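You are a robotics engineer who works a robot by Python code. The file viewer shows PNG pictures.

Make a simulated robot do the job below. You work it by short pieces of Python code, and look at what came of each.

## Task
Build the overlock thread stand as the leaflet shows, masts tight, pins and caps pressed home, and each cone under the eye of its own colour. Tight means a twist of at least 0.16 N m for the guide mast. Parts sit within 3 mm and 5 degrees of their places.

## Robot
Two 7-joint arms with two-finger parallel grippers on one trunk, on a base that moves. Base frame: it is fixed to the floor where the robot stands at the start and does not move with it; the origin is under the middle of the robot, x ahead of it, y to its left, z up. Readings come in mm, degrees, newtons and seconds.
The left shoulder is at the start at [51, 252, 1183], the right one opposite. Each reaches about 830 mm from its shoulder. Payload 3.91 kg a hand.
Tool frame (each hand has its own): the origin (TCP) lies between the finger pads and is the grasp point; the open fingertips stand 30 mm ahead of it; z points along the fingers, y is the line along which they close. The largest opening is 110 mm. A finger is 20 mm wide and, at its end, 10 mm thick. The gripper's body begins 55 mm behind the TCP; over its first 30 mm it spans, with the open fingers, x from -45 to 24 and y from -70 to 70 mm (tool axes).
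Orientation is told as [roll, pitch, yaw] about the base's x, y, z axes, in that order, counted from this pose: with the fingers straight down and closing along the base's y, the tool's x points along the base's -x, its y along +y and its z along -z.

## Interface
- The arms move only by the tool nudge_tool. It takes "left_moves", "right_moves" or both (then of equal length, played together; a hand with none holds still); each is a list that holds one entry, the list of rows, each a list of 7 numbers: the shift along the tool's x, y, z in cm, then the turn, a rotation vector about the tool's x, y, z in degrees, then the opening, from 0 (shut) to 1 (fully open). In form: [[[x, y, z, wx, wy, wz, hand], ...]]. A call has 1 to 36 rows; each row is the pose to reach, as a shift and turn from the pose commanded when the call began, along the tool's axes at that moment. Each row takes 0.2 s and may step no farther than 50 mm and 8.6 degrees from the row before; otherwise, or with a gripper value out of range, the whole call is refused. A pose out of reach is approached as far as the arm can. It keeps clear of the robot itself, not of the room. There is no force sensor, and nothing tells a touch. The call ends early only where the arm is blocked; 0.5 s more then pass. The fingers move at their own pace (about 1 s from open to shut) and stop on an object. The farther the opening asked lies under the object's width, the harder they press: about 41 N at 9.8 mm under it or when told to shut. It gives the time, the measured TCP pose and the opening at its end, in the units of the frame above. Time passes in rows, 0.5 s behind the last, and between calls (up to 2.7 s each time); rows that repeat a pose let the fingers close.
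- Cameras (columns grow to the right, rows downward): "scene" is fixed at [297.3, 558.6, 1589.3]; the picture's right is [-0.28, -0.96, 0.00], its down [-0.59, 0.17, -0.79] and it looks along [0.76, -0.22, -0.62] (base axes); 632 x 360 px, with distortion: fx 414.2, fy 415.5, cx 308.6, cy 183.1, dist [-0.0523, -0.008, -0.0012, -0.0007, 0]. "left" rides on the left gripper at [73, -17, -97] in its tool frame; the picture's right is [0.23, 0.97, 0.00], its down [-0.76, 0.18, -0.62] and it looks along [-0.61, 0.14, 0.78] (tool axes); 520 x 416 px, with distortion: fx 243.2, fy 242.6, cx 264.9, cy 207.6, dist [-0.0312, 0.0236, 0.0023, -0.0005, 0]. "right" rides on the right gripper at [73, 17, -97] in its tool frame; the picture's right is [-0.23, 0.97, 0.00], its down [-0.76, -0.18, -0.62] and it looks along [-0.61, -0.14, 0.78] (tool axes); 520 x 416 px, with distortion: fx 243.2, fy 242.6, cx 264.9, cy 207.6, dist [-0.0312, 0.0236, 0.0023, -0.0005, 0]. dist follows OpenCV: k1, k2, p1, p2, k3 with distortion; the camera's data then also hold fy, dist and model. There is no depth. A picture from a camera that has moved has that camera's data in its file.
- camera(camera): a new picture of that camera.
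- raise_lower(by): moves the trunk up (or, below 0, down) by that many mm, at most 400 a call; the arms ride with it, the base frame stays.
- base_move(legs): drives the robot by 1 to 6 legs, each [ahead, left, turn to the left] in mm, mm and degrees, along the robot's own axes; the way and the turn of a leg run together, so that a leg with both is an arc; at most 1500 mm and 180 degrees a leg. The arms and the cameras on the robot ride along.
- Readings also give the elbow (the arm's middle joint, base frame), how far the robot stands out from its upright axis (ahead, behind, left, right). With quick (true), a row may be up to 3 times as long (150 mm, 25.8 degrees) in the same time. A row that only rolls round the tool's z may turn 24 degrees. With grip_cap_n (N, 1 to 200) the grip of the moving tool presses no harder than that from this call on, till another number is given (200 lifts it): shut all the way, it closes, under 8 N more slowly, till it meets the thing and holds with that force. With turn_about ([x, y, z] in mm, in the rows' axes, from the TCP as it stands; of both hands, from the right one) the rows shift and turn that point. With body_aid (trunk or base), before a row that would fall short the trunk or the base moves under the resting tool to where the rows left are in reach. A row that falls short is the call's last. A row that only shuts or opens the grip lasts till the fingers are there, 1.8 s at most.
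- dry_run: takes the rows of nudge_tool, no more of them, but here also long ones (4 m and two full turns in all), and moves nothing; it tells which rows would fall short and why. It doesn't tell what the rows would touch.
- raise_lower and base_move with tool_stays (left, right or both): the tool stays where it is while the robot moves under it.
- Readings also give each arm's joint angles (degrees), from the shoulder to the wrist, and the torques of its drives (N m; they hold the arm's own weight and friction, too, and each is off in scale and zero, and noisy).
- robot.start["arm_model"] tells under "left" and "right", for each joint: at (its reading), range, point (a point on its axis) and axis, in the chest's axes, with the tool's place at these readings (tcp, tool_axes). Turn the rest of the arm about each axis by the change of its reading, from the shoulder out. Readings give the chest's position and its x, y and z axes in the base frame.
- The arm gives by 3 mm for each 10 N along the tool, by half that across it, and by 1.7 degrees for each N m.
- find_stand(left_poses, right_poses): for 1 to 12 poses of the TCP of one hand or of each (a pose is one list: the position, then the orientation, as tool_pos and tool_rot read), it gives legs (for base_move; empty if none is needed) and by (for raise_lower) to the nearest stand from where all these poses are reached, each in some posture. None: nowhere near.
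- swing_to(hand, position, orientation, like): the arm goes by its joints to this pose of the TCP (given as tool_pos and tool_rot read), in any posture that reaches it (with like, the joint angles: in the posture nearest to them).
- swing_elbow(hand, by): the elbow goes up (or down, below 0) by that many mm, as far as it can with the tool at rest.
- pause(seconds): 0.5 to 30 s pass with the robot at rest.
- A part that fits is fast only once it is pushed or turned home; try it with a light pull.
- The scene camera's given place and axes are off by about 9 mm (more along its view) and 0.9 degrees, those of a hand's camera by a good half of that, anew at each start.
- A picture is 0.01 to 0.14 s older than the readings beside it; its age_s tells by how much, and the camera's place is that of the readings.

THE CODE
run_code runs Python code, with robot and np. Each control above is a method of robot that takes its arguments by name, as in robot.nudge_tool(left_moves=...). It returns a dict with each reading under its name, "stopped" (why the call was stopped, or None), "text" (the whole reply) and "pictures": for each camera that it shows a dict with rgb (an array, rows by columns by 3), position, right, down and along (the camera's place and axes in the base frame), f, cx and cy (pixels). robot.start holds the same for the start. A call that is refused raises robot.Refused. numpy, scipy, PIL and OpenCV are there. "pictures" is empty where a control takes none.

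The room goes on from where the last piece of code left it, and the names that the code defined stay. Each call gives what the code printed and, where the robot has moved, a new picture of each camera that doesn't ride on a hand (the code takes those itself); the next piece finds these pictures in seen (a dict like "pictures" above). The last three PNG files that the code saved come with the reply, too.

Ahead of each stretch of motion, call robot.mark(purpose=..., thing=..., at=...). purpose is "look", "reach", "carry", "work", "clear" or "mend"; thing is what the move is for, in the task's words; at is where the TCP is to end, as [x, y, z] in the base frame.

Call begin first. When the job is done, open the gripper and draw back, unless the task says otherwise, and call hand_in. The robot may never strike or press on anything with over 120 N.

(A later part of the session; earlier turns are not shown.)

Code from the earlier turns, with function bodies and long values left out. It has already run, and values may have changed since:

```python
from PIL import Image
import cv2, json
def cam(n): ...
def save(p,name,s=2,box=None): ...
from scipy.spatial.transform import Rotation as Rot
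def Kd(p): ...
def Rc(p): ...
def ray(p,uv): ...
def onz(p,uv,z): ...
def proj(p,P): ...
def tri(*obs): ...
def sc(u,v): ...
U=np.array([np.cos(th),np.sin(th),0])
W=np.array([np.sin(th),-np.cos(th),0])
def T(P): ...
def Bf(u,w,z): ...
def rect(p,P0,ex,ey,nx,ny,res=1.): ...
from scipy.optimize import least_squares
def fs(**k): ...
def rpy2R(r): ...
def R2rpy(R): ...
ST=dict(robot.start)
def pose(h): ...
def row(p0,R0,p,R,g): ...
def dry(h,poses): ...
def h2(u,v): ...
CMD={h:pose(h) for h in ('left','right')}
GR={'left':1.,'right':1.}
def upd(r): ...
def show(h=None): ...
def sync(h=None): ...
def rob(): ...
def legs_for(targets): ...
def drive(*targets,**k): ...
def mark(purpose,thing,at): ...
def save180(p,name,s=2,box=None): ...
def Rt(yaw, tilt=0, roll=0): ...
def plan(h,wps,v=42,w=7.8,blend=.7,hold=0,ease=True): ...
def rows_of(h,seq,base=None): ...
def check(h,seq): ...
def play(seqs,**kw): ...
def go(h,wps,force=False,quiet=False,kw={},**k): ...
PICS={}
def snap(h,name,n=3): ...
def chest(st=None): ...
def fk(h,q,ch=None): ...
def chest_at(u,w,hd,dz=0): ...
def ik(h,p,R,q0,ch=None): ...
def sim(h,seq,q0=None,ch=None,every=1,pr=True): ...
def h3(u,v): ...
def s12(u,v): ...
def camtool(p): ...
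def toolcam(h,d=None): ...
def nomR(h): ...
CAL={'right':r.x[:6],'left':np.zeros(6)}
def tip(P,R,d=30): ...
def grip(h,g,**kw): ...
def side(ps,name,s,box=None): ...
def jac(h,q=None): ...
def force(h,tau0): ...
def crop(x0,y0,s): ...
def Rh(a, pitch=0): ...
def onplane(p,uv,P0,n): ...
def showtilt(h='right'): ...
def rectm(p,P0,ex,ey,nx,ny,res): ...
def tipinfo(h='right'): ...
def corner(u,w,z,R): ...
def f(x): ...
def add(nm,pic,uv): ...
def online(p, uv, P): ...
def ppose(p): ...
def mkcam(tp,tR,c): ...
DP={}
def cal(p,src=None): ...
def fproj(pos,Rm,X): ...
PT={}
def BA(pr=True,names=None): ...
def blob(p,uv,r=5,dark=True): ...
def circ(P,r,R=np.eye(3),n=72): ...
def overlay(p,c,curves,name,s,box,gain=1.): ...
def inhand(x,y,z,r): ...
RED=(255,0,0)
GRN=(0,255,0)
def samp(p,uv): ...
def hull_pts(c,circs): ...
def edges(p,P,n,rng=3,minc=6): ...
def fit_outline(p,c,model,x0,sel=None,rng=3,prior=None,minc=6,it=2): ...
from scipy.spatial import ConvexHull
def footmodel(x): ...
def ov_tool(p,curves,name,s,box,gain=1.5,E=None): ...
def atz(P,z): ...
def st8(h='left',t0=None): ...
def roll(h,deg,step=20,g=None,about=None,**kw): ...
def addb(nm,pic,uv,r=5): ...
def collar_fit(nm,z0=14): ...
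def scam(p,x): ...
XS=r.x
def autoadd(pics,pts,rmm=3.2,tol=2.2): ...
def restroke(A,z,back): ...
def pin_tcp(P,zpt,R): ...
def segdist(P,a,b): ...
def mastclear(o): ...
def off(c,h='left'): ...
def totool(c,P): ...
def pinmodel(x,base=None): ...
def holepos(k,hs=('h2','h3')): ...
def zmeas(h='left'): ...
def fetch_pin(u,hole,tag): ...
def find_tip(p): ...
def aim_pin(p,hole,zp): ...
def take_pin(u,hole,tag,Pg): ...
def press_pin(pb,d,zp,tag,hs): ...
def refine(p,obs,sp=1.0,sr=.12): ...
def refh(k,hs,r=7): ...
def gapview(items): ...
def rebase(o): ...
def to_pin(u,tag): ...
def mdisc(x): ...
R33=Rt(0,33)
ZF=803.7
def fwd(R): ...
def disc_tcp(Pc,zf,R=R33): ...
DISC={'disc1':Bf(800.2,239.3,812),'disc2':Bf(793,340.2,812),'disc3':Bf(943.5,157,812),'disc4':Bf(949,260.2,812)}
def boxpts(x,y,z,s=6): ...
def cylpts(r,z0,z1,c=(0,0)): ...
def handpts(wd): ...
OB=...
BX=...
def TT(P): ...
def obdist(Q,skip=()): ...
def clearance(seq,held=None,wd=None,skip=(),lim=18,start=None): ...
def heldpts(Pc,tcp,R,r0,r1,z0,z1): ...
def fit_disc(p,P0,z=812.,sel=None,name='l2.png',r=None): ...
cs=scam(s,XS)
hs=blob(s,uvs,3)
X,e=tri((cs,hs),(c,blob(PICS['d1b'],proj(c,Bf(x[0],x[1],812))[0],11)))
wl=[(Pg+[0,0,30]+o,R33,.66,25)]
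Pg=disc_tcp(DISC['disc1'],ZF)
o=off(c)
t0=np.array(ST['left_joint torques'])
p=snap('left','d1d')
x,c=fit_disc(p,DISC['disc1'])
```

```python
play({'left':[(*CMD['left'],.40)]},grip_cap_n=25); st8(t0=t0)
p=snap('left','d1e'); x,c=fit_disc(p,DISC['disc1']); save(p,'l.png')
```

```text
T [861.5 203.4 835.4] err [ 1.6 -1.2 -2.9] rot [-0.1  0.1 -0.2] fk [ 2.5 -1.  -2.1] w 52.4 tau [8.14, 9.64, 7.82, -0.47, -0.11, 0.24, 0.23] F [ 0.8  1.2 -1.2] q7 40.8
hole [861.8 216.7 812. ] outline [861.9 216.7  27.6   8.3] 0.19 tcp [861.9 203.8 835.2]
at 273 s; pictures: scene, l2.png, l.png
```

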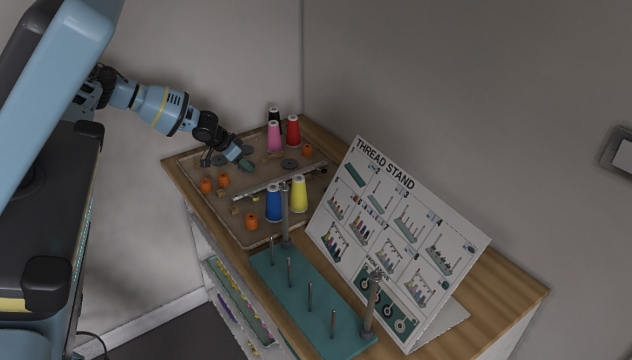

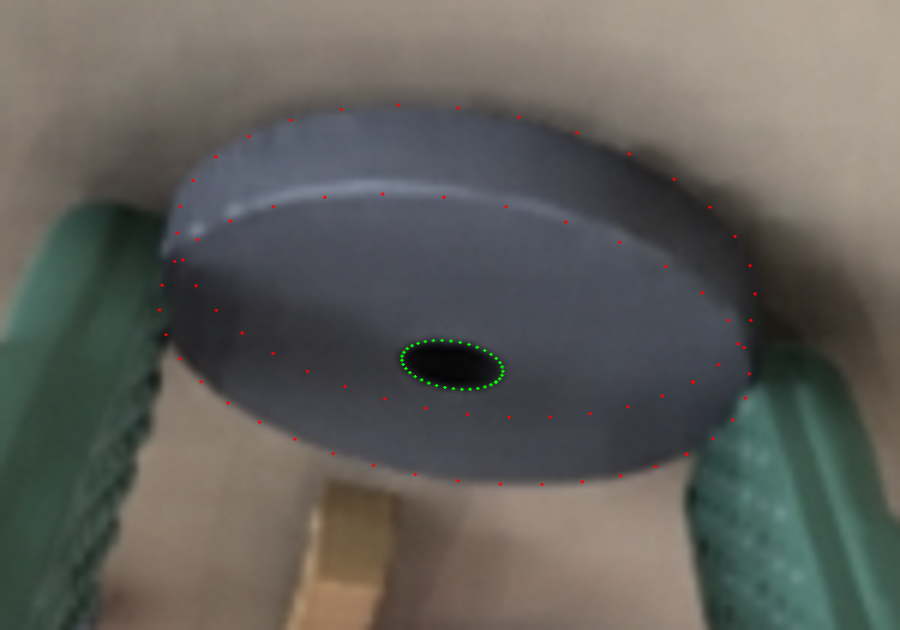

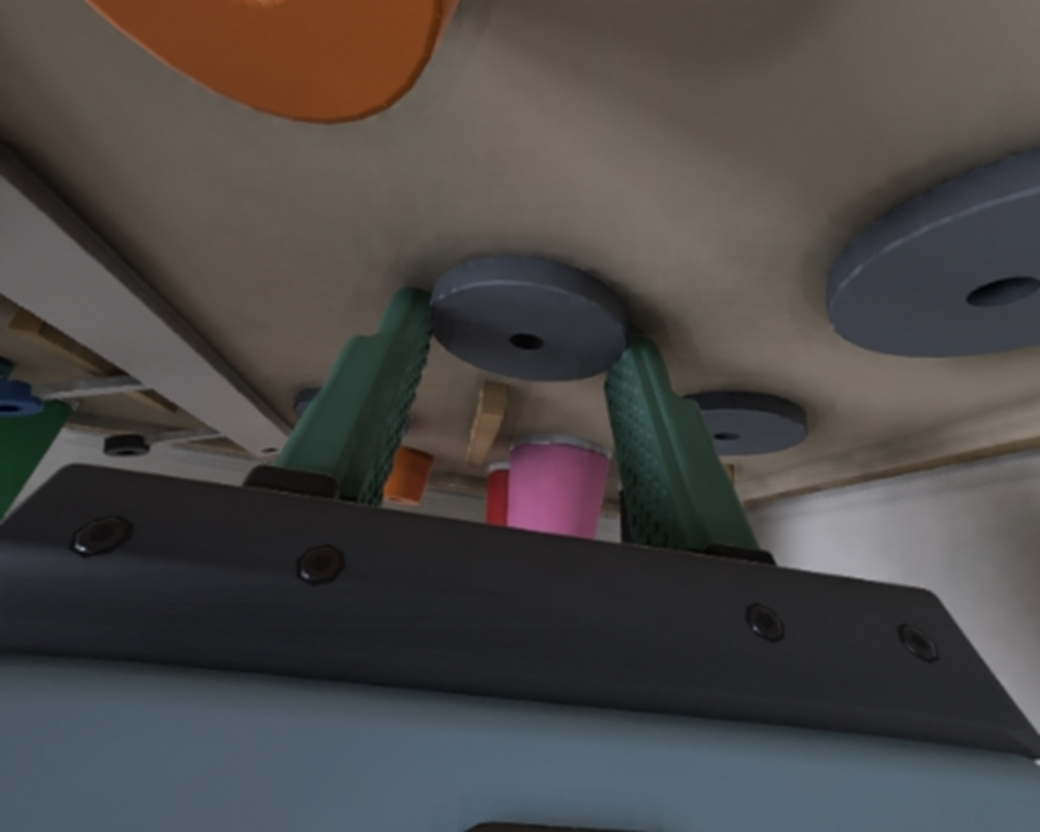

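```python
def disc_carry(hole,tag,rel):
    # rel: disc top centre minus TCP
    p,R=CMD['left']; u0,w0,_=T(p)
    Ph=atz(PT[hole],911.7+20+8)-rel; uh=T(Ph)[0]; wh=T(Ph)[1]
    wl=[(p+[0,0,40],R33,None,22),(Bf(u0*.6+630*.4,w0*.6+140*.4,955),R33),(Bf(630,140,975),R33),(Bf(545,72,975),R33)]
    if uh<420: wl+=[(Bf(480,wh,972),R33),(Ph+40*U+[0,0,4],R33)]
    else: wl+=[(Bf(490,wh+2,970),R33)]
    wl+=[(Ph,R33,None,25)]
    hd=heldpts(p+rel,p,R33,28,28,p[2]+rel[2]-8,p[2]+rel[2])
    clearance(plan('left',wl,blend=.6),held=hd,wd=55,skip=(tag,))
    return wl,Ph
rel=Bf(x[0],x[1],812)-c['tp']; REL=c['tR'].T@rel; rel=R33@REL; print(REL,T(rel)-T([0,0,0]))
wl,Ph=disc_carry('h1','disc1',rel)
mark('carry','grey disc',atz(Ph,817.4+8-rel[2]))
go('left',wl,blend=.6,quiet=True); st8()
p=snap('left','d1f'); save(p,'l.png')
```

```text
[ 1.9  0.1 26.5] [  0.1  12.8 -23.2]
near: {}
T [205.9  54.9 962.4] err [ 1.5  2.  -0.5] rot [-0.   0.1  0. ] fk [ 2.8  1.7 -0.1] w 52.4 tau [18.56, -0.39, 8.09, 2.07, -0.55, -0.08, 0.11] F  q7 104.2
at 278 s; pictures: scene, l.png
```

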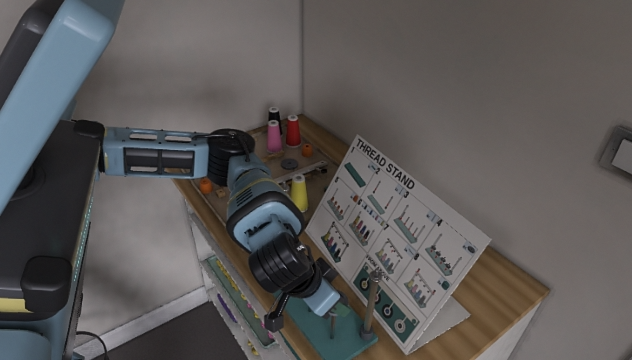

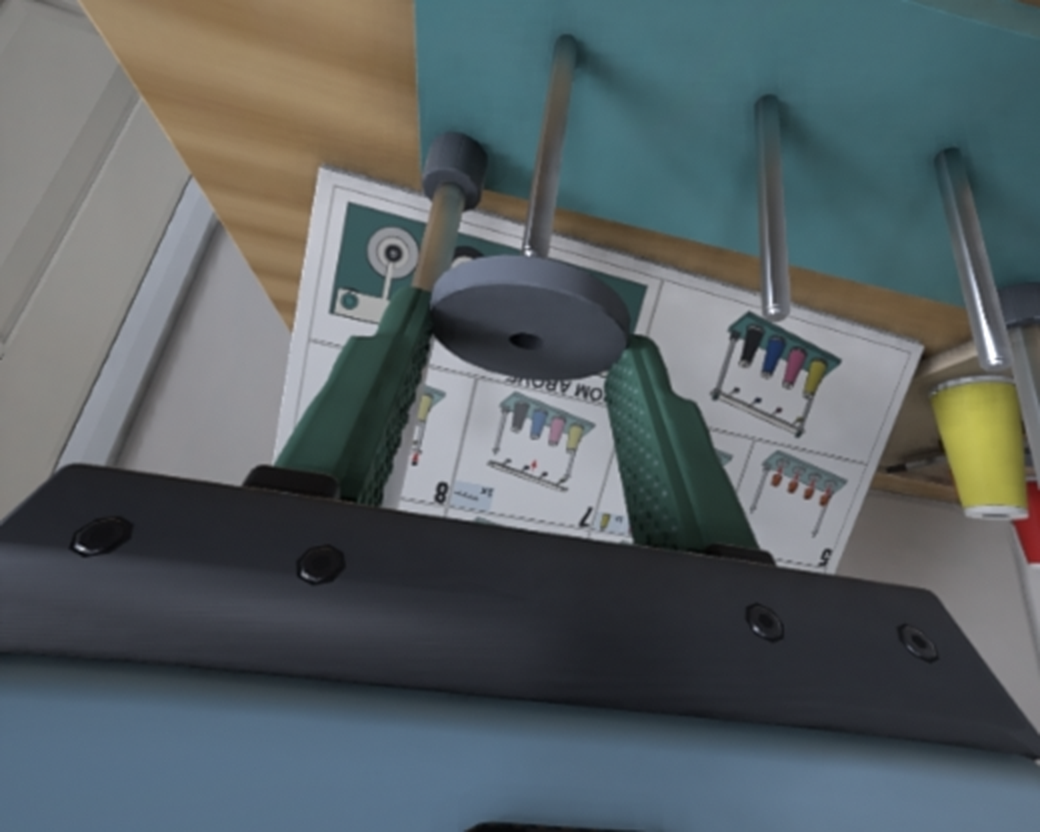

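```python
def pinmodel(h): 
    P=PT[h]; return [circ(atz(P,817.4),4),circ(atz(P,910.2),4),circ(atz(P,911.3),3.5),circ(atz(P,911.7),2.5)]
def sd_hull(uv,E):
    H=uv[ConvexHull(uv).vertices]; e=np.roll(H,-1,0)-H; nn=np.stack([e[:,1],-e[:,0]],1); nn/=np.linalg.norm(nn,axis=1)[:,None]
    return ((E[:,None]-H[None])*nn[None]).sum(2).max(1)
def occl(c,extra=None,wd=None):
    # mask of the picture hidden by the hand and what it holds
    M=np.zeros(c['rgb'].shape[:2],np.uint8); H=handpts(wd or c['width'])['fing']
    parts=[H[H[:,1]>0],H[H[:,1]<0]]+([extra] if extra is not None else [])
    for X in parts:
        uv=proj(c,X@c['tR'].T+c['tp']).astype(np.float32); cv2.fillConvexPoly(M,cv2.convexHull(uv).round().astype(np.int32),1)
    cv2.fillPoly(M,[np.array([[0,258],[35,229],[466,292],[520,378],[520,416],[0,416]])],1)
    return cv2.dilate(M,np.ones((5,5),np.uint8))>0
def fit_cam(name,models,extra=None,sp=1.5,sr=.15,rng=3,minc=8,show_='l2.png',box=(180,0,520,210),s=4,sel=None):
    p=PICS[name]; DP.pop(name,None); tp,tR=ppose(p); tcm=toolcam('left',CAL['left']); ct=tcm['position']; cR=Rc(tcm); d=np.zeros(6)
    Xs=[np.concatenate(m) for m in models]
    for it in range(3):
        DP[name]=d; c=cal(p); M=occl(c,extra); Es=[]
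        for m in models:
            P,n,_=hull_pts(c,m); ins=(P[:,0]>4)&(P[:,0]<515)&(P[:,1]>4)&(P[:,1]<411); P=P[ins];n=n[ins]
            k=~M[P[:,1].round().astype(int),P[:,0].round().astype(int)]
            if sel is not None: k&=sel(P,n)
            P=P[k];n=n[k]
            if len(P)==0: Es.append(np.zeros((0,2))); continue
            E,ok=edges(p,P,n,rng if it==0 else 2,minc); Es.append(E[ok])
        def f(d):
            R_=Rot.from_rotvec(d[3:],degrees=True).as_matrix()@tR
            return np.r_[np.concatenate([sd_hull(fproj(tp+d[:3]+R_@ct,R_@cR,X),E) for X,E in zip(Xs,Es) if len(E)])/1.0,d[:3]/sp*.6,d[3:]/sr*.6]
        r=least_squares(f,d,loss='cauchy',f_scale=.5); d=r.x
    DP[name]=d; c=cal(p); print('cam fit d',(T(d[:3])-T([0,0,0])),d[3:].round(2),'res',round(float(np.median(np.abs(r.fun[:-6]))),2),'n',[len(E) for E in Es],'tcp',T(c['tp']))
    if show_:
        im=overlay(p,c,[],None,s,box,1.3)
        for m in models:
            P,n,_=hull_pts(c,m)
            for q in (P[::3]+.5-np.array(box[:2]))*s-.5: cv2.circle(im,(int(q[0]*16),int(q[1]*16)),16,RED,-1,cv2.LINE_AA,4)
        Image.fromarray(im).save(show_)
    return c
def fit_held_disc(p,REL,tilt=True):
    c=cal(p); C0=c['tp']+c['tR']@REL; M=occl(c)
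    def fr(x): return C0+x[0]*U+x[1]*W+[0,0,x[2]], Rot.from_rotvec(x[3]*U+x[4]*W,degrees=True).as_matrix()
    def m(x):
        C,R=fr(x); return [circ(C,27.0,R),circ(C-.7*R[:,2],27.7,R),circ(C-7.3*R[:,2],27.7,R),circ(C-8*R[:,2],27.,R)]
    hb=blob(p,proj(c,C0)[0],12)
    x,res,E=fit_outline(p,c,m,np.zeros(5),sel=lambda P,n:np.abs(n[:,1]-.2*n[:,0])>.25,prior=lambda y:np.r_[y[:3]*.15,y[3:]*.1],minc=5)
    C,R=fr(x); print('held',x.round(2),round(res,2),'hole px',np.round(hb,1),proj(c,C)[0].round(1)); return c['tR'].T@(C-c['tp']),c['tR'].T@R[:,2],m(x)
hdT=heldpts(CMD['left'][0]+R33@REL,CMD['left'][0],R33,28,28,CMD['left'][0][2]+(R33@REL)[2]-8,CMD['left'][0][2]+(R33@REL)[2])
c=fit_cam('d1f',[pinmodel(h) for h in ('h1','h2','h3')],extra=hdT)
for k in ['d1d','d1e','d1f']:
    r_,n_,mm=fit_held_disc(PICS[k],REL); print(k,r_,n_)
overlay(p,c,[(q,RED) for q in mm[::3]],'l.png',7,(200,110,330,200),1.5)
print('disc centre',T(c['tp']+c['tR']@r_),T(c['tp']+c['tR']@REL))
```

```text
cam fit d [ 0.3  4.6 -1.3] [1.8 0.5 0.1] res 0.33 n [217, 169, 225] tcp [206.2  59.6 961. ]
held [ 1.  -3.2  0.9 -0.1  0.1] 0.13 hole px [264.6 169.5] [265.4 169.7]
d1d [ 4.1  1.1 24. ] [-0.5 -0.  -0.8]
held [-0.3 -2.3  1.1 -0.3  0.4] 0.13 hole px [262.7 170.4] [262.8 170.3]
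d1e [ 3.2 -0.2 24.3] [-0.5 -0.  -0.8]
held [-0.3 -2.6  1.3  2.   0.6] 0.16 hole px [260.9 170. ] [262.8 170.1]
d1f [ 3.5 -0.2 24.1] [-0.5 -0.  -0.8]
disc centre [206.   69.1 938.7] [206.3  71.7 937.4]
at 278 s; pictures: l2.png, l.png
```

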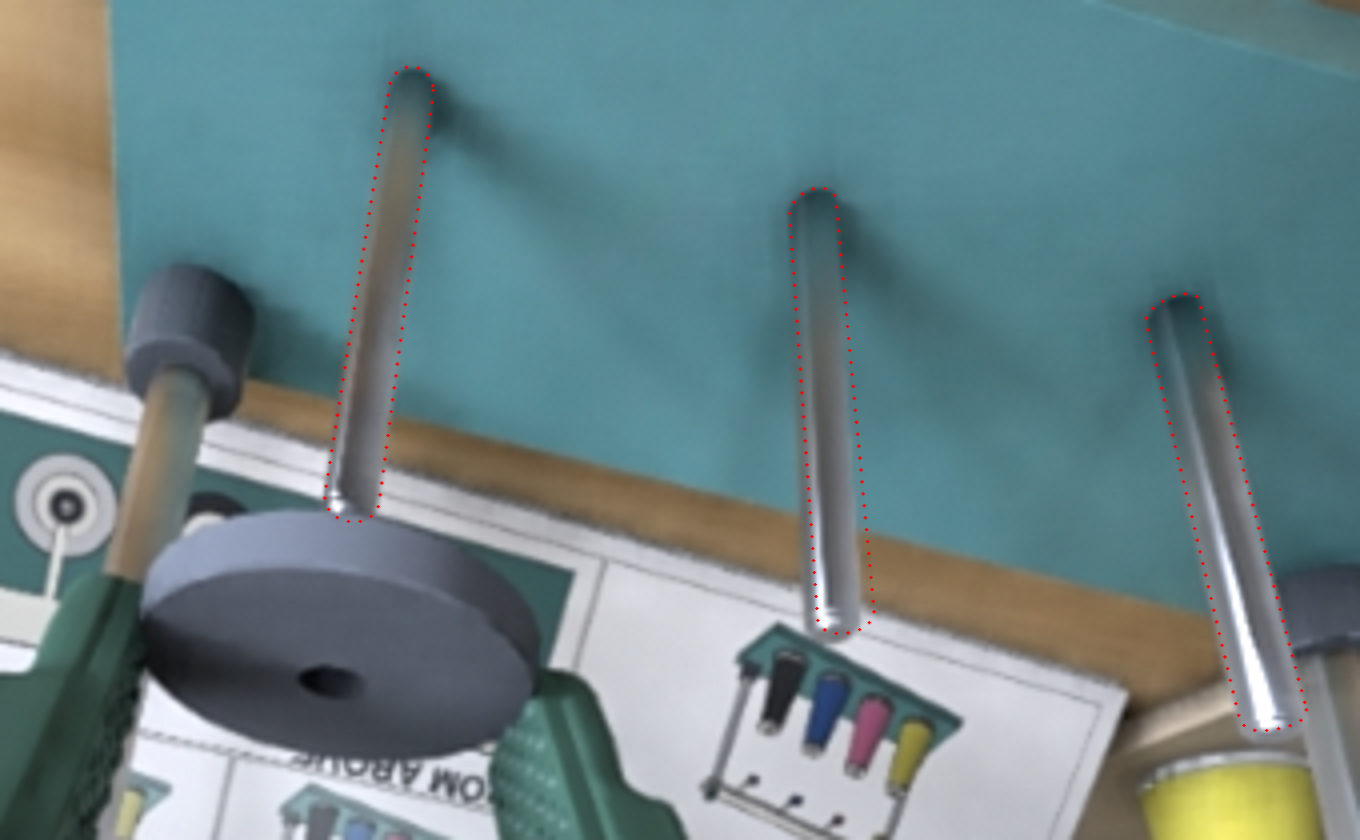

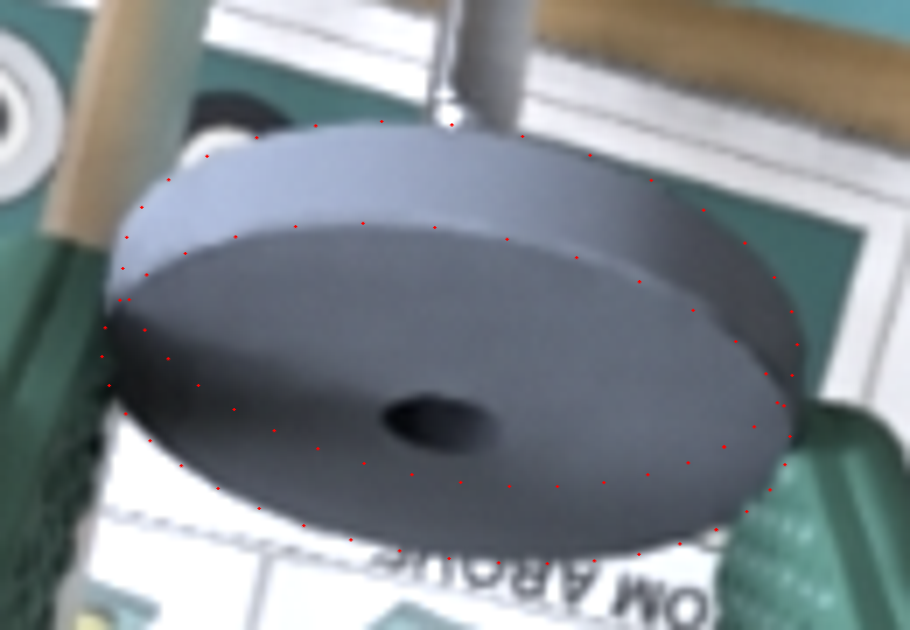

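```python
DP.pop('d1f',None); p=PICS['d1f']; c=cal(p); print(T(c['tp']))
def pinm(x): 
    A=Bf(x[0],x[1],817.4);B=Bf(x[2],x[3],911.7); f=lambda z:A+(B-A)*(z-817.4)/94.3
    return [circ(f(817.4),4),circ(f(910.2),4),circ(f(911.3),3.5),circ(f(911.7),2.5)]
M=occl(c,hdT); cur=[]
for h in ('h1','h2','h3'):
    u,w,_=T(PT[h]); sel=lambda P,n:~M[np.clip(P[:,1].round().astype(int),0,415),np.clip(P[:,0].round().astype(int),0,519)]
    x,res,E=fit_outline(p,c,lambda y:pinm([y[0],y[1],y[2],y[3]]),[u,w,u,w],sel=sel,rng=2.5,it=3,prior=lambda y:np.array([y[2]-y[0],y[3]-y[1]])*.1); print(h,x.round(2),round(res,2)); cur.append(pinm(x))
s_=4;box=(180,0,520,210); im=overlay(p,c,[],None,s_,box,1.3)
for m,col in [(pinmodel(h),GRN) for h in ('h1','h2','h3')]+[([circ(Bf(168.6,127.8,817.4),13.5),circ(Bf(168.6,127.8,843),13.5)],GRN)]:
    P,n,_=hull_pts(c,m)
    for q in (P[::3]+.5-np.array(box[:2]))*s_-.5: cv2.circle(im,(int(q[0]*16),int(q[1]*16)),16,col,-1,cv2.LINE_AA,4)
Image.fromarray(im).save('l2.png')
s=snap('scene','s278',5); cs=scam(s,XS); C=c['tp']+c['tR']@REL
overlay(s,cs,[(circ(C,28),RED),(circ(atz(PT['h1'],911.7),4),GRN),(circ(PT['h1'],4),GRN)],'s.png',9,(290,270,390,355),1.6)
```

```text
[205.9  55.  962.4]
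h1 [204.2  66.9 203.9  61.6] 0.25
h2 [284.6  66.9 286.1  68. ] 0.27
h3 [365.5  66.9 363.9  62.9] 0.29
at 278 s; pictures: l2.png, s.png
```

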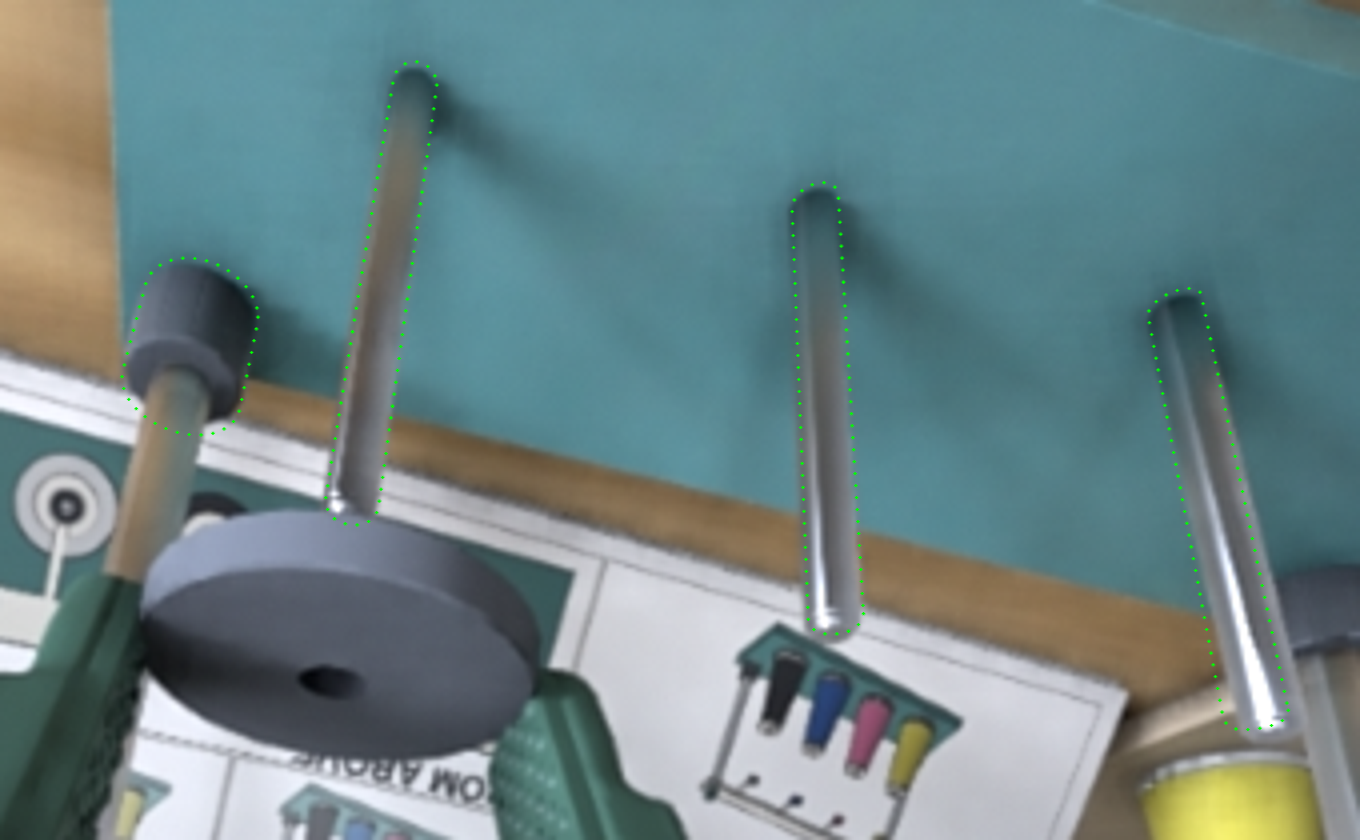

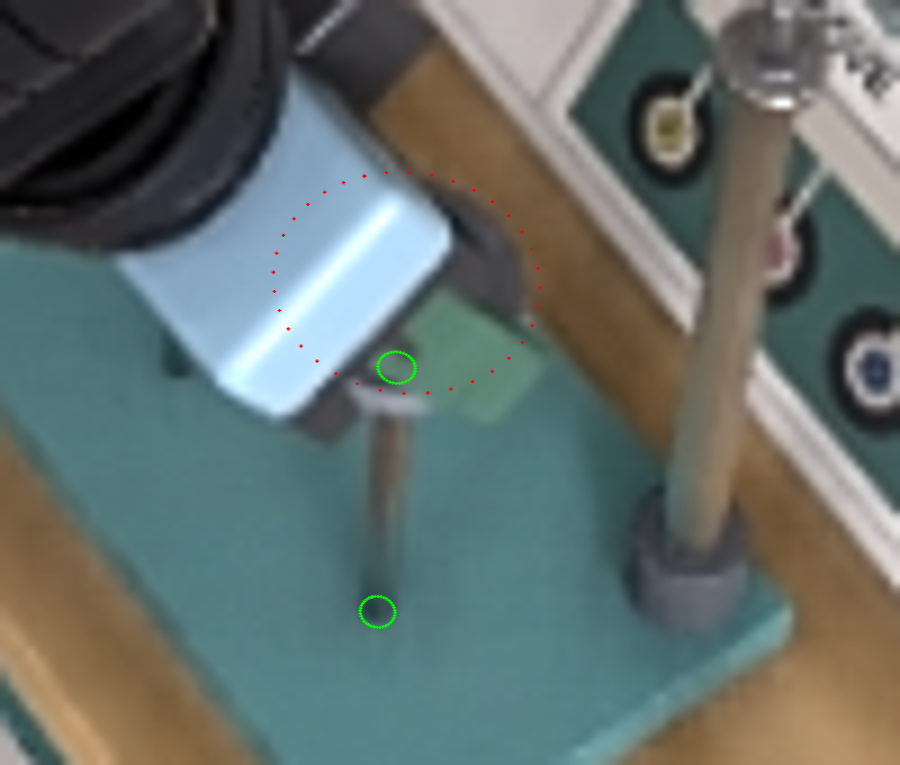

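```python
ims=[]
for rl in [np.array([1.9,0.1,26.5]),np.array([3.5,-.2,24.1])]:
    C=c['tp']+c['tR']@rl; print(T(C))
    Hf=handpts(52.4)['fing']; Hf=Hf[(Hf[:,1]<-36)&(Hf[:,2]>4.9)&((np.abs(Hf[:,0])>9.9)|(Hf[:,2]>29.9))&(np.abs(Hf[:,0])<10.1)]
    ims.append(overlay(s,cs,[(circ(C,28,n=200),RED),(circ(C-[0,0,8],28,n=200),RED),(circ(atz(PT['h1'],911.7),4),GRN),(circ(PT['h1'],4),GRN),(np.repeat(Hf@c['tR'].T+c['tp'],2,0),(255,255,0))],None,16,(315,283,360,343),2.2))
Image.fromarray(np.concatenate(ims,1)).save('s.png')
```

```text
[205.9  67.9 939.1]
[205.6  65.2 940.3]
at 278 s; pictures: s.png
```

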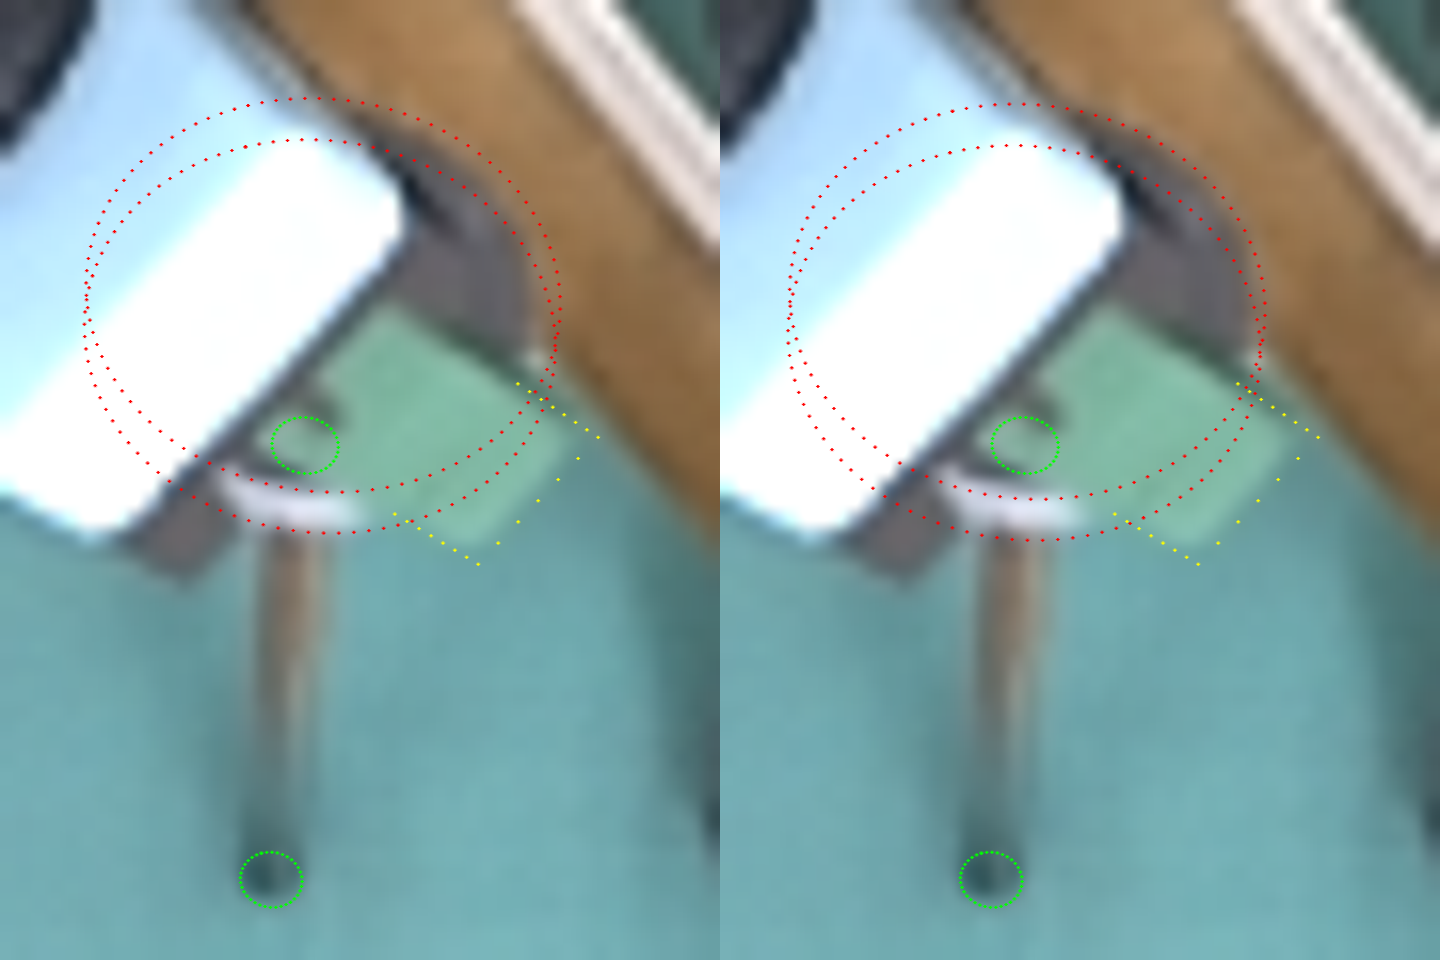

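```python
REL=np.array([3.0,-.1,24.9]); C=c['tp']+c['tR']@REL; print(T(C))
d=-1.5*U+.5*W; Pi=CMD['left'][0]+d; zb=C[2]-8   # disc bottom now
z0=CMD['left'][0][2]
mark('carry','grey disc',atz(Pi,z0-(zb-817.4))); t0=np.array(ST['left_joint torques'])
go('left',[(atz(Pi,z0-(zb-916)),R33,None,8),(atz(Pi,z0-(zb-905)),R33,None,4)],blend=0,quiet=True); st8(t0=t0)
p=snap('left','d1g'); save(p,'l.png',5,(170,40,370,210))
```

```text
[205.7  66.1 939.9]
T [202.9  54.8 936.8] err [0.  1.3 0.7] rot [-0.1  0.2 -0. ] fk [ 1.5 -0.5 -0.1] w 52.4 tau [19.05, -1.32, 8.12, 1.86, -0.48, -0.14, 0.07] F [ 0.3 -1.1  1.2] q7 104.9
at 279 s; pictures: scene, l.png
```

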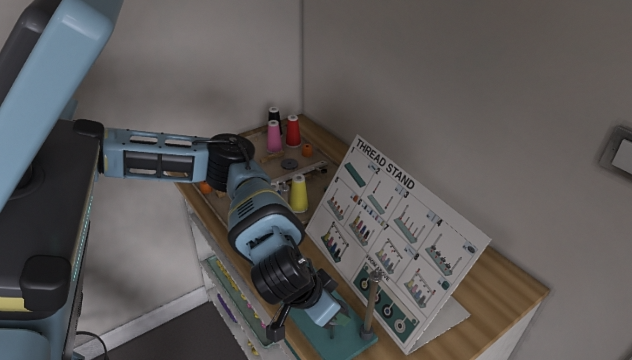

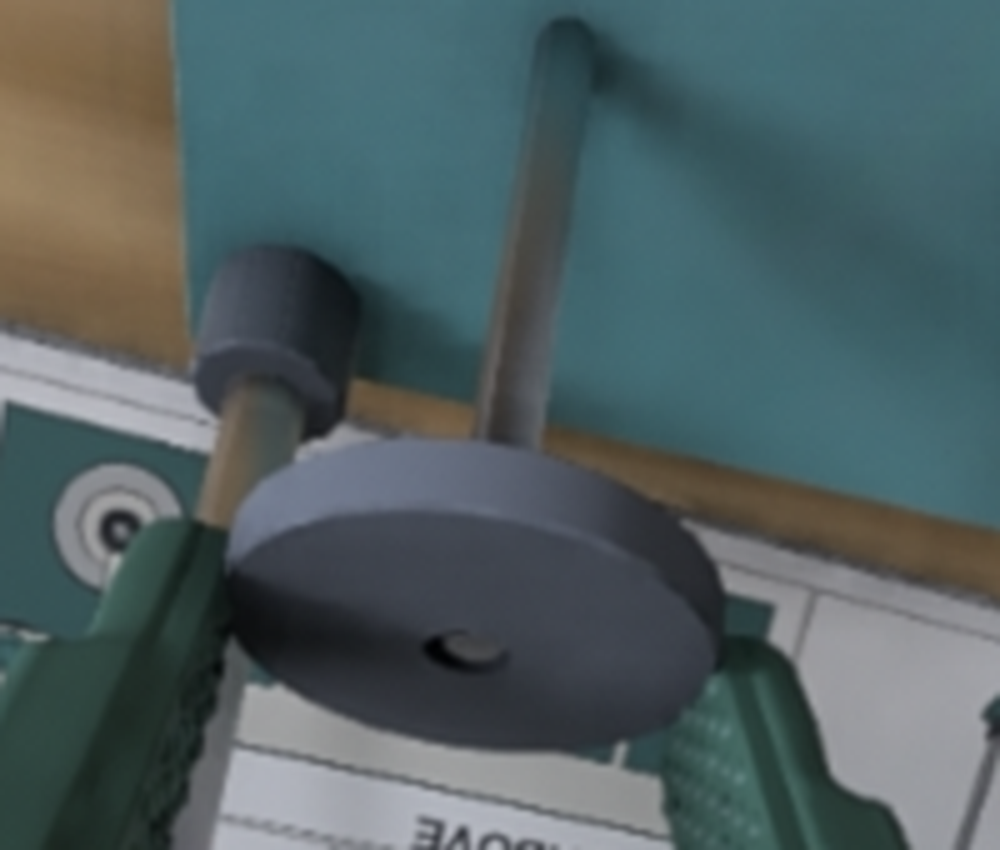

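```python
Pi=CMD['left'][0]+.6*U
go('left',[(atz(Pi,862),R33,None,22),(atz(Pi,848.3),R33,None,9)],blend=.3,quiet=True); st8(t0=t0)
p=snap('left','d1h'); save(p,'l.png',2)
```

```text
T [204.2  53.5 848.6] err [0.7 0.1 0.3] rot [-0.1  0.  -0.1] fk [1.6 0.8 1. ] w 52.4 tau [17.98, -2.01, 6.93, 2.56, -0.3, -0.07, 0.08] F [ 0.2 -2.1  0.1] q7 106.6
at 281 s; pictures: scene, l.png
```

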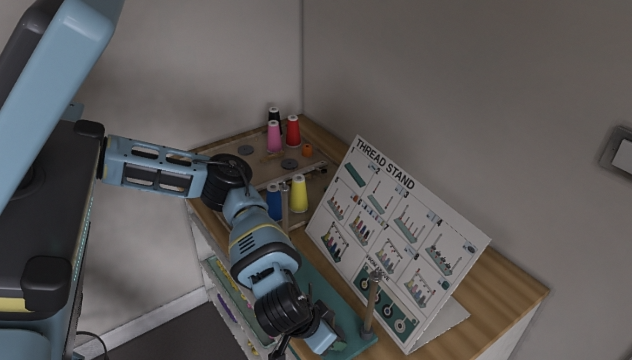

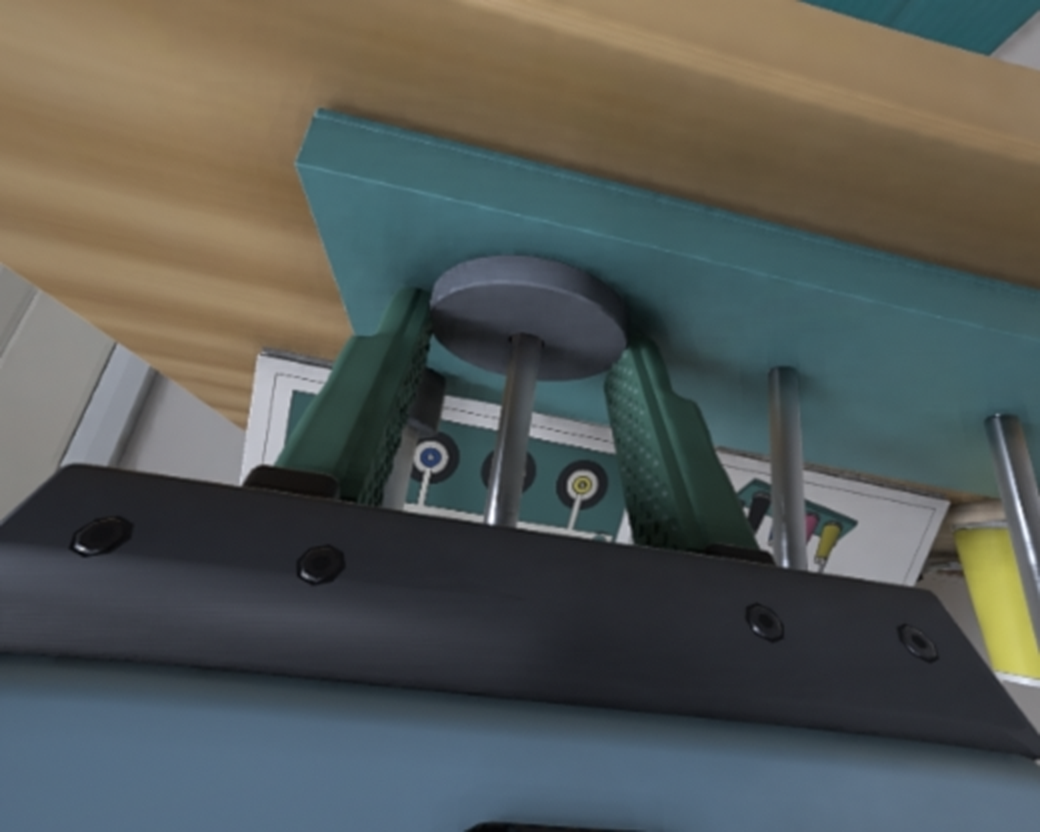

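```python
def to_disc(k,tag,hole_done):
    p,R=CMD['left']; up,wp,_=T(p); Pg=disc_tcp(DISC[k],ZF); ug,wg,_=T(Pg)
    OB['D'+hole_done]=(*T(PT[hole_done])[:2],28,28,817,825.5)
    wl=[(p+[0,0,30],R33,.62,24),(Bf(up+3,wp-6,945),R33,.62,40)]
    if up<420: wl+=[(Bf(up+45,50,972),R33),(Bf(490,56,975),R33)]
    else: wl+=[(Bf(up+30,52,975),R33)]
    wl+=[(Bf(555,80,975),R33),(Bf(.45*ug+.55*600,.45*wg+.55*115,968),R33,.64),(Pg+[0,0,75]-12*U-12*W,R33,.64),(Pg+[0,0,33],R33,.64,25)]
    g=GR['left']; GR['left']=.62; seq=plan('left',wl,blend=.55); GR['left']=g
    clearance(seq+[(Pg,R33,.62)],start=(p,R,.62),skip=('plate',)); o=sim('left',seq,pr=False); print('mast',round(mastclear(o)),'elbow u',round(max(T(x[2][3])[0] for x in o)),'q4',round(max(x[0][3] for x in o)))
    return wl,Pg
OB.pop('disc1',None)
wl,Pg=to_disc('disc2','d2','h1')
```

```text
near: {'fing-bar': (2.6, 23), 'fing-Dh1': (5.1, 0), 'fing-disc2': (6.1, 23), 'body-pin1': (8.7, 0), 'body-pin2': (12.5, 0), 'fing-pin1': (15.8, 3), 'fing-pin2': (16.9, 4)}
mast 135 elbow u 905 q4 140
at 281 s; pictures: none, as the robot has not moved
```

```python
p,R=CMD['left']; mark('clear','grey disc',p+[0,0,110]); play({'left':[(p,R,.62)]})
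mark('reach','grey disc',Pg); go('left',wl,blend=.55,quiet=True); st8()
p=snap('left','d2a'); save(p,'l.png')
```

```text
T [793.5 330.4 866.3] err [ 0.5  0.2 -2. ] rot [0.4 0.2 0. ] fk [ 1.1  0.5 -0.8] w 69.5 tau [15.45, 6.41, 7.74, 0.22, -0.14, 0.3, 0.13] F  q7 28.6
at 286 s; pictures: scene, l.png
```

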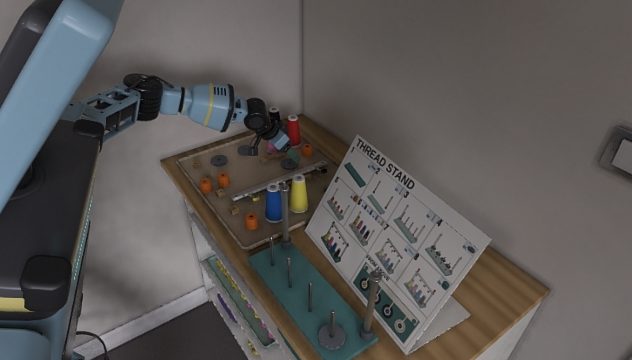

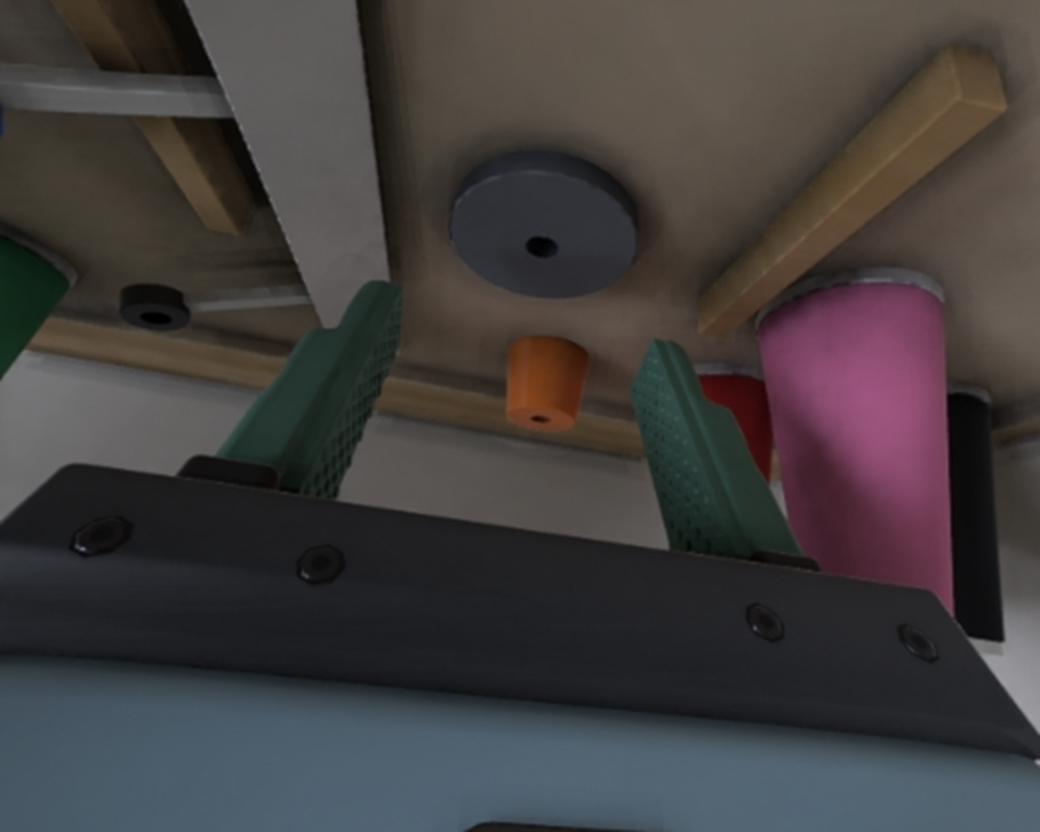

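```python
p=snap('left','d2b'); x,c=fit_disc(p,DISC['disc2']); print(np.abs(p['rgb']-PICS['d2a']['rgb']).mean())
cur=[(np.array([Bf(741.3+(340-w)*.017,w,817.4) for w in np.arange(260,400,1)]),GRN)]
overlay(p,c,cur,'l.png',2.5,(0,0,520,280),1.3)
```

```text
hole [793.7 340.9 812. ] outline [793.8 340.8  27.5   8. ] 0.13 tcp [793.6 330.8 866.3]
1.2699366
at 286 s; pictures: l2.png, l.png
```

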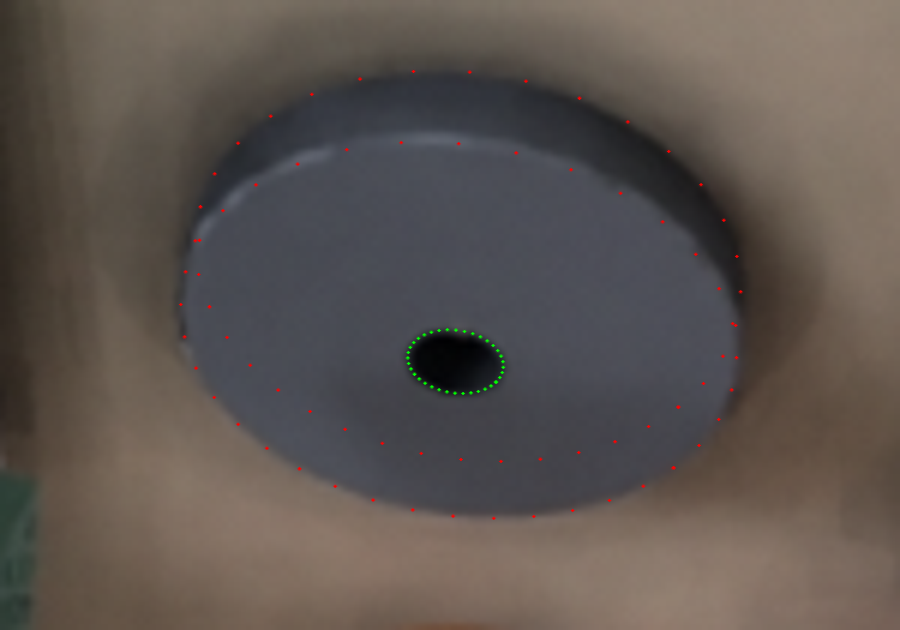

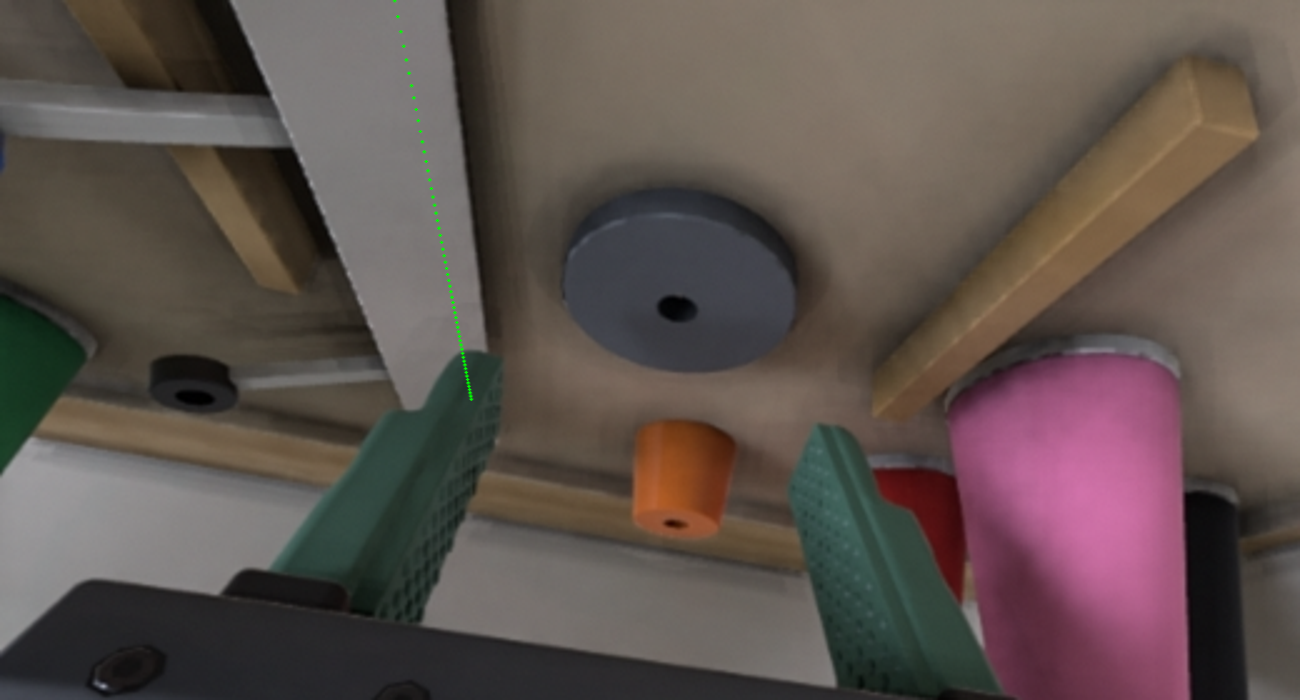

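```python
cr=crop(0,0,2.5)
for q in [(447,10),(462,150),(478,290),(486,345)]: print('right edge',T(onz(c,cr(*q),817.4)))
for q in [(235,10),(310,190),(375,350)]: print('left edge',T(onz(c,cr(*q),817.4)))
print('eye',T(onz(c,cr(195,397),820)),T(onz(c,cr(195,397),837)))
H=handpts(69.5)['fing']; Hs=H[(H[:,0]>9.9)&(H[:,0]<12.1)]
overlay(p,c,[(np.repeat(Hs@c['tR'].T+c['tp'],2,0),GRN)],'l.png',4,(90,120,430,300),1.5)
```

```text
right edge [749.5 283.2 817.4]
right edge [748.7 305.7 817.4]
right edge [747.8 343.3 817.4]
right edge [747.7 365.7 817.4]
left edge [718.5 291.9 817.4]
left edge [717.4 323.8 817.4]
left edge [715.7 380.  817.4]
eye [643.6 431.7 820. ] [670.1 390.8 837. ]
at 286 s; pictures: l.png
```

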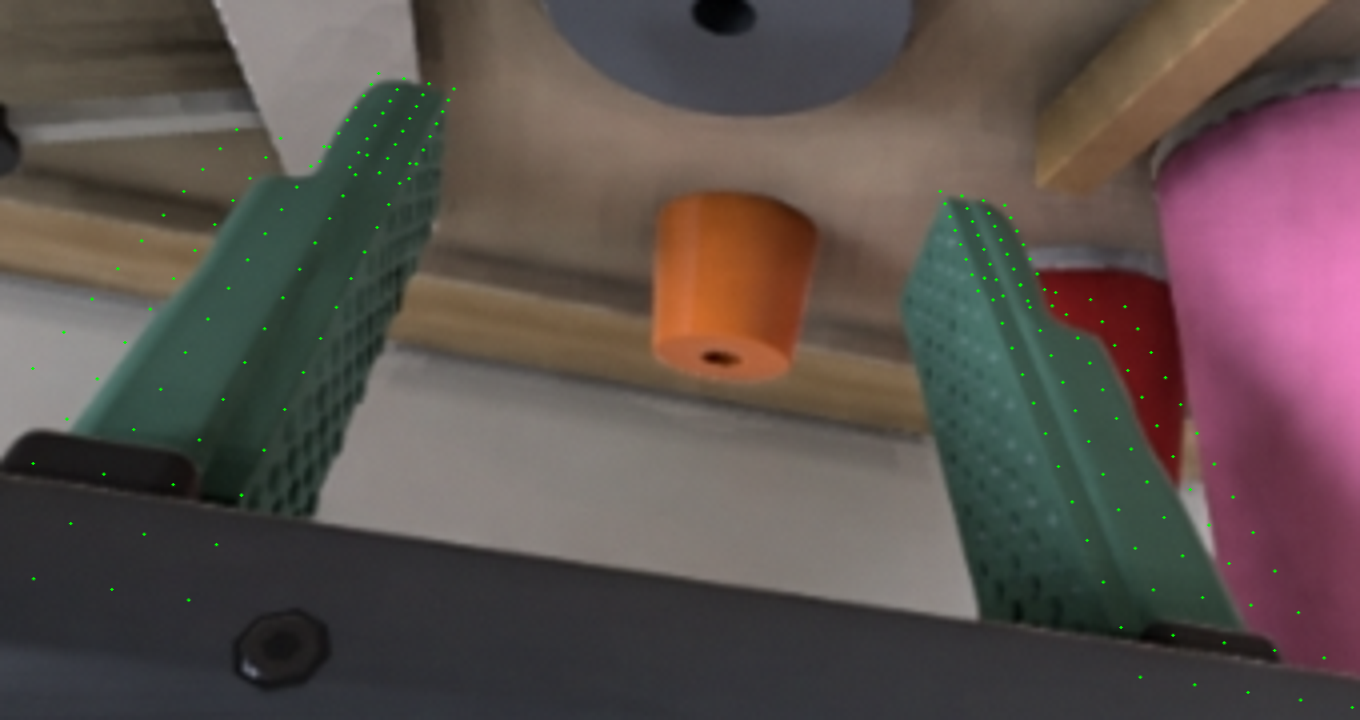

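```python
BX['bar']=(715,750,100,438,803,818)
def take_disc(k,tag,x,c,du=0,g=.62):
    DISC[k]=Bf(x[0],x[1],812); Pg=disc_tcp(DISC[k],ZF)+du*U; o=off(c); o[2]=np.clip(o[2],1.,3.0)
    mark('reach','grey disc',Pg); t0=np.array(ST['left_joint torques'])
    go('left',[(Pg+o,R33,g,11)],quiet=True); st8(t0=t0)
    p=snap('left',tag+'d'); x,c=fit_disc(p,DISC[k],name=None); save(p,'l3.png',3,(150,90,400,240))
    r=T(Bf(x[0],x[1],812))-T(c['tp']); print('disc-tcp',r)
    assert abs(r[0])<4 and 7<r[1]<14.5 and -26<r[2]<-21.5, 'not at the grasp'
    play({'left':[(*CMD['left'],.40)]},grip_cap_n=25); print('width',ST['left_width']); assert 51<ST['left_width']<56
    p=snap('left',tag+'e'); REL,n,_=fit_held_disc(p,np.array([3.0,-.1,24.9])); print('REL',REL,n); return REL
REL=take_disc('disc2','d2',x,c,du=1.4,g=.60)
wl,Ph=disc_carry('h2','disc2',R33@REL)
```

```text
T [795.8 330.3 835.6] err [ 1.3  0.1 -1.7] rot [ 0.1  0.  -0. ] fk [ 1.7  0.9 -0.8] w 65.5 tau [14.38, 5.61, 6.18, -0.49, 0.08, 0.13, 0.02] F [-0.2  0.9 -3.5] q7 28.2
hole [793.9 340.6 812. ] outline [793.8 340.5  27.8   7.8] 0.13 tcp [795.5 330.5 835.3]
disc-tcp [ -1.7  10.  -23.3]
width 53.5
held [-0.2 -3.1  0.7 -0.3 -0.1] 0.12 hole px [263.2 168.5] [263.4 168.6]
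REL [ 5.2 -0.3 22.7] [-0.5  0.  -0.8]
near: {'fing-bar': (7.0, 0), 'held-bar': (16.2, 0)}
at 289 s; pictures: scene, l3.png
```

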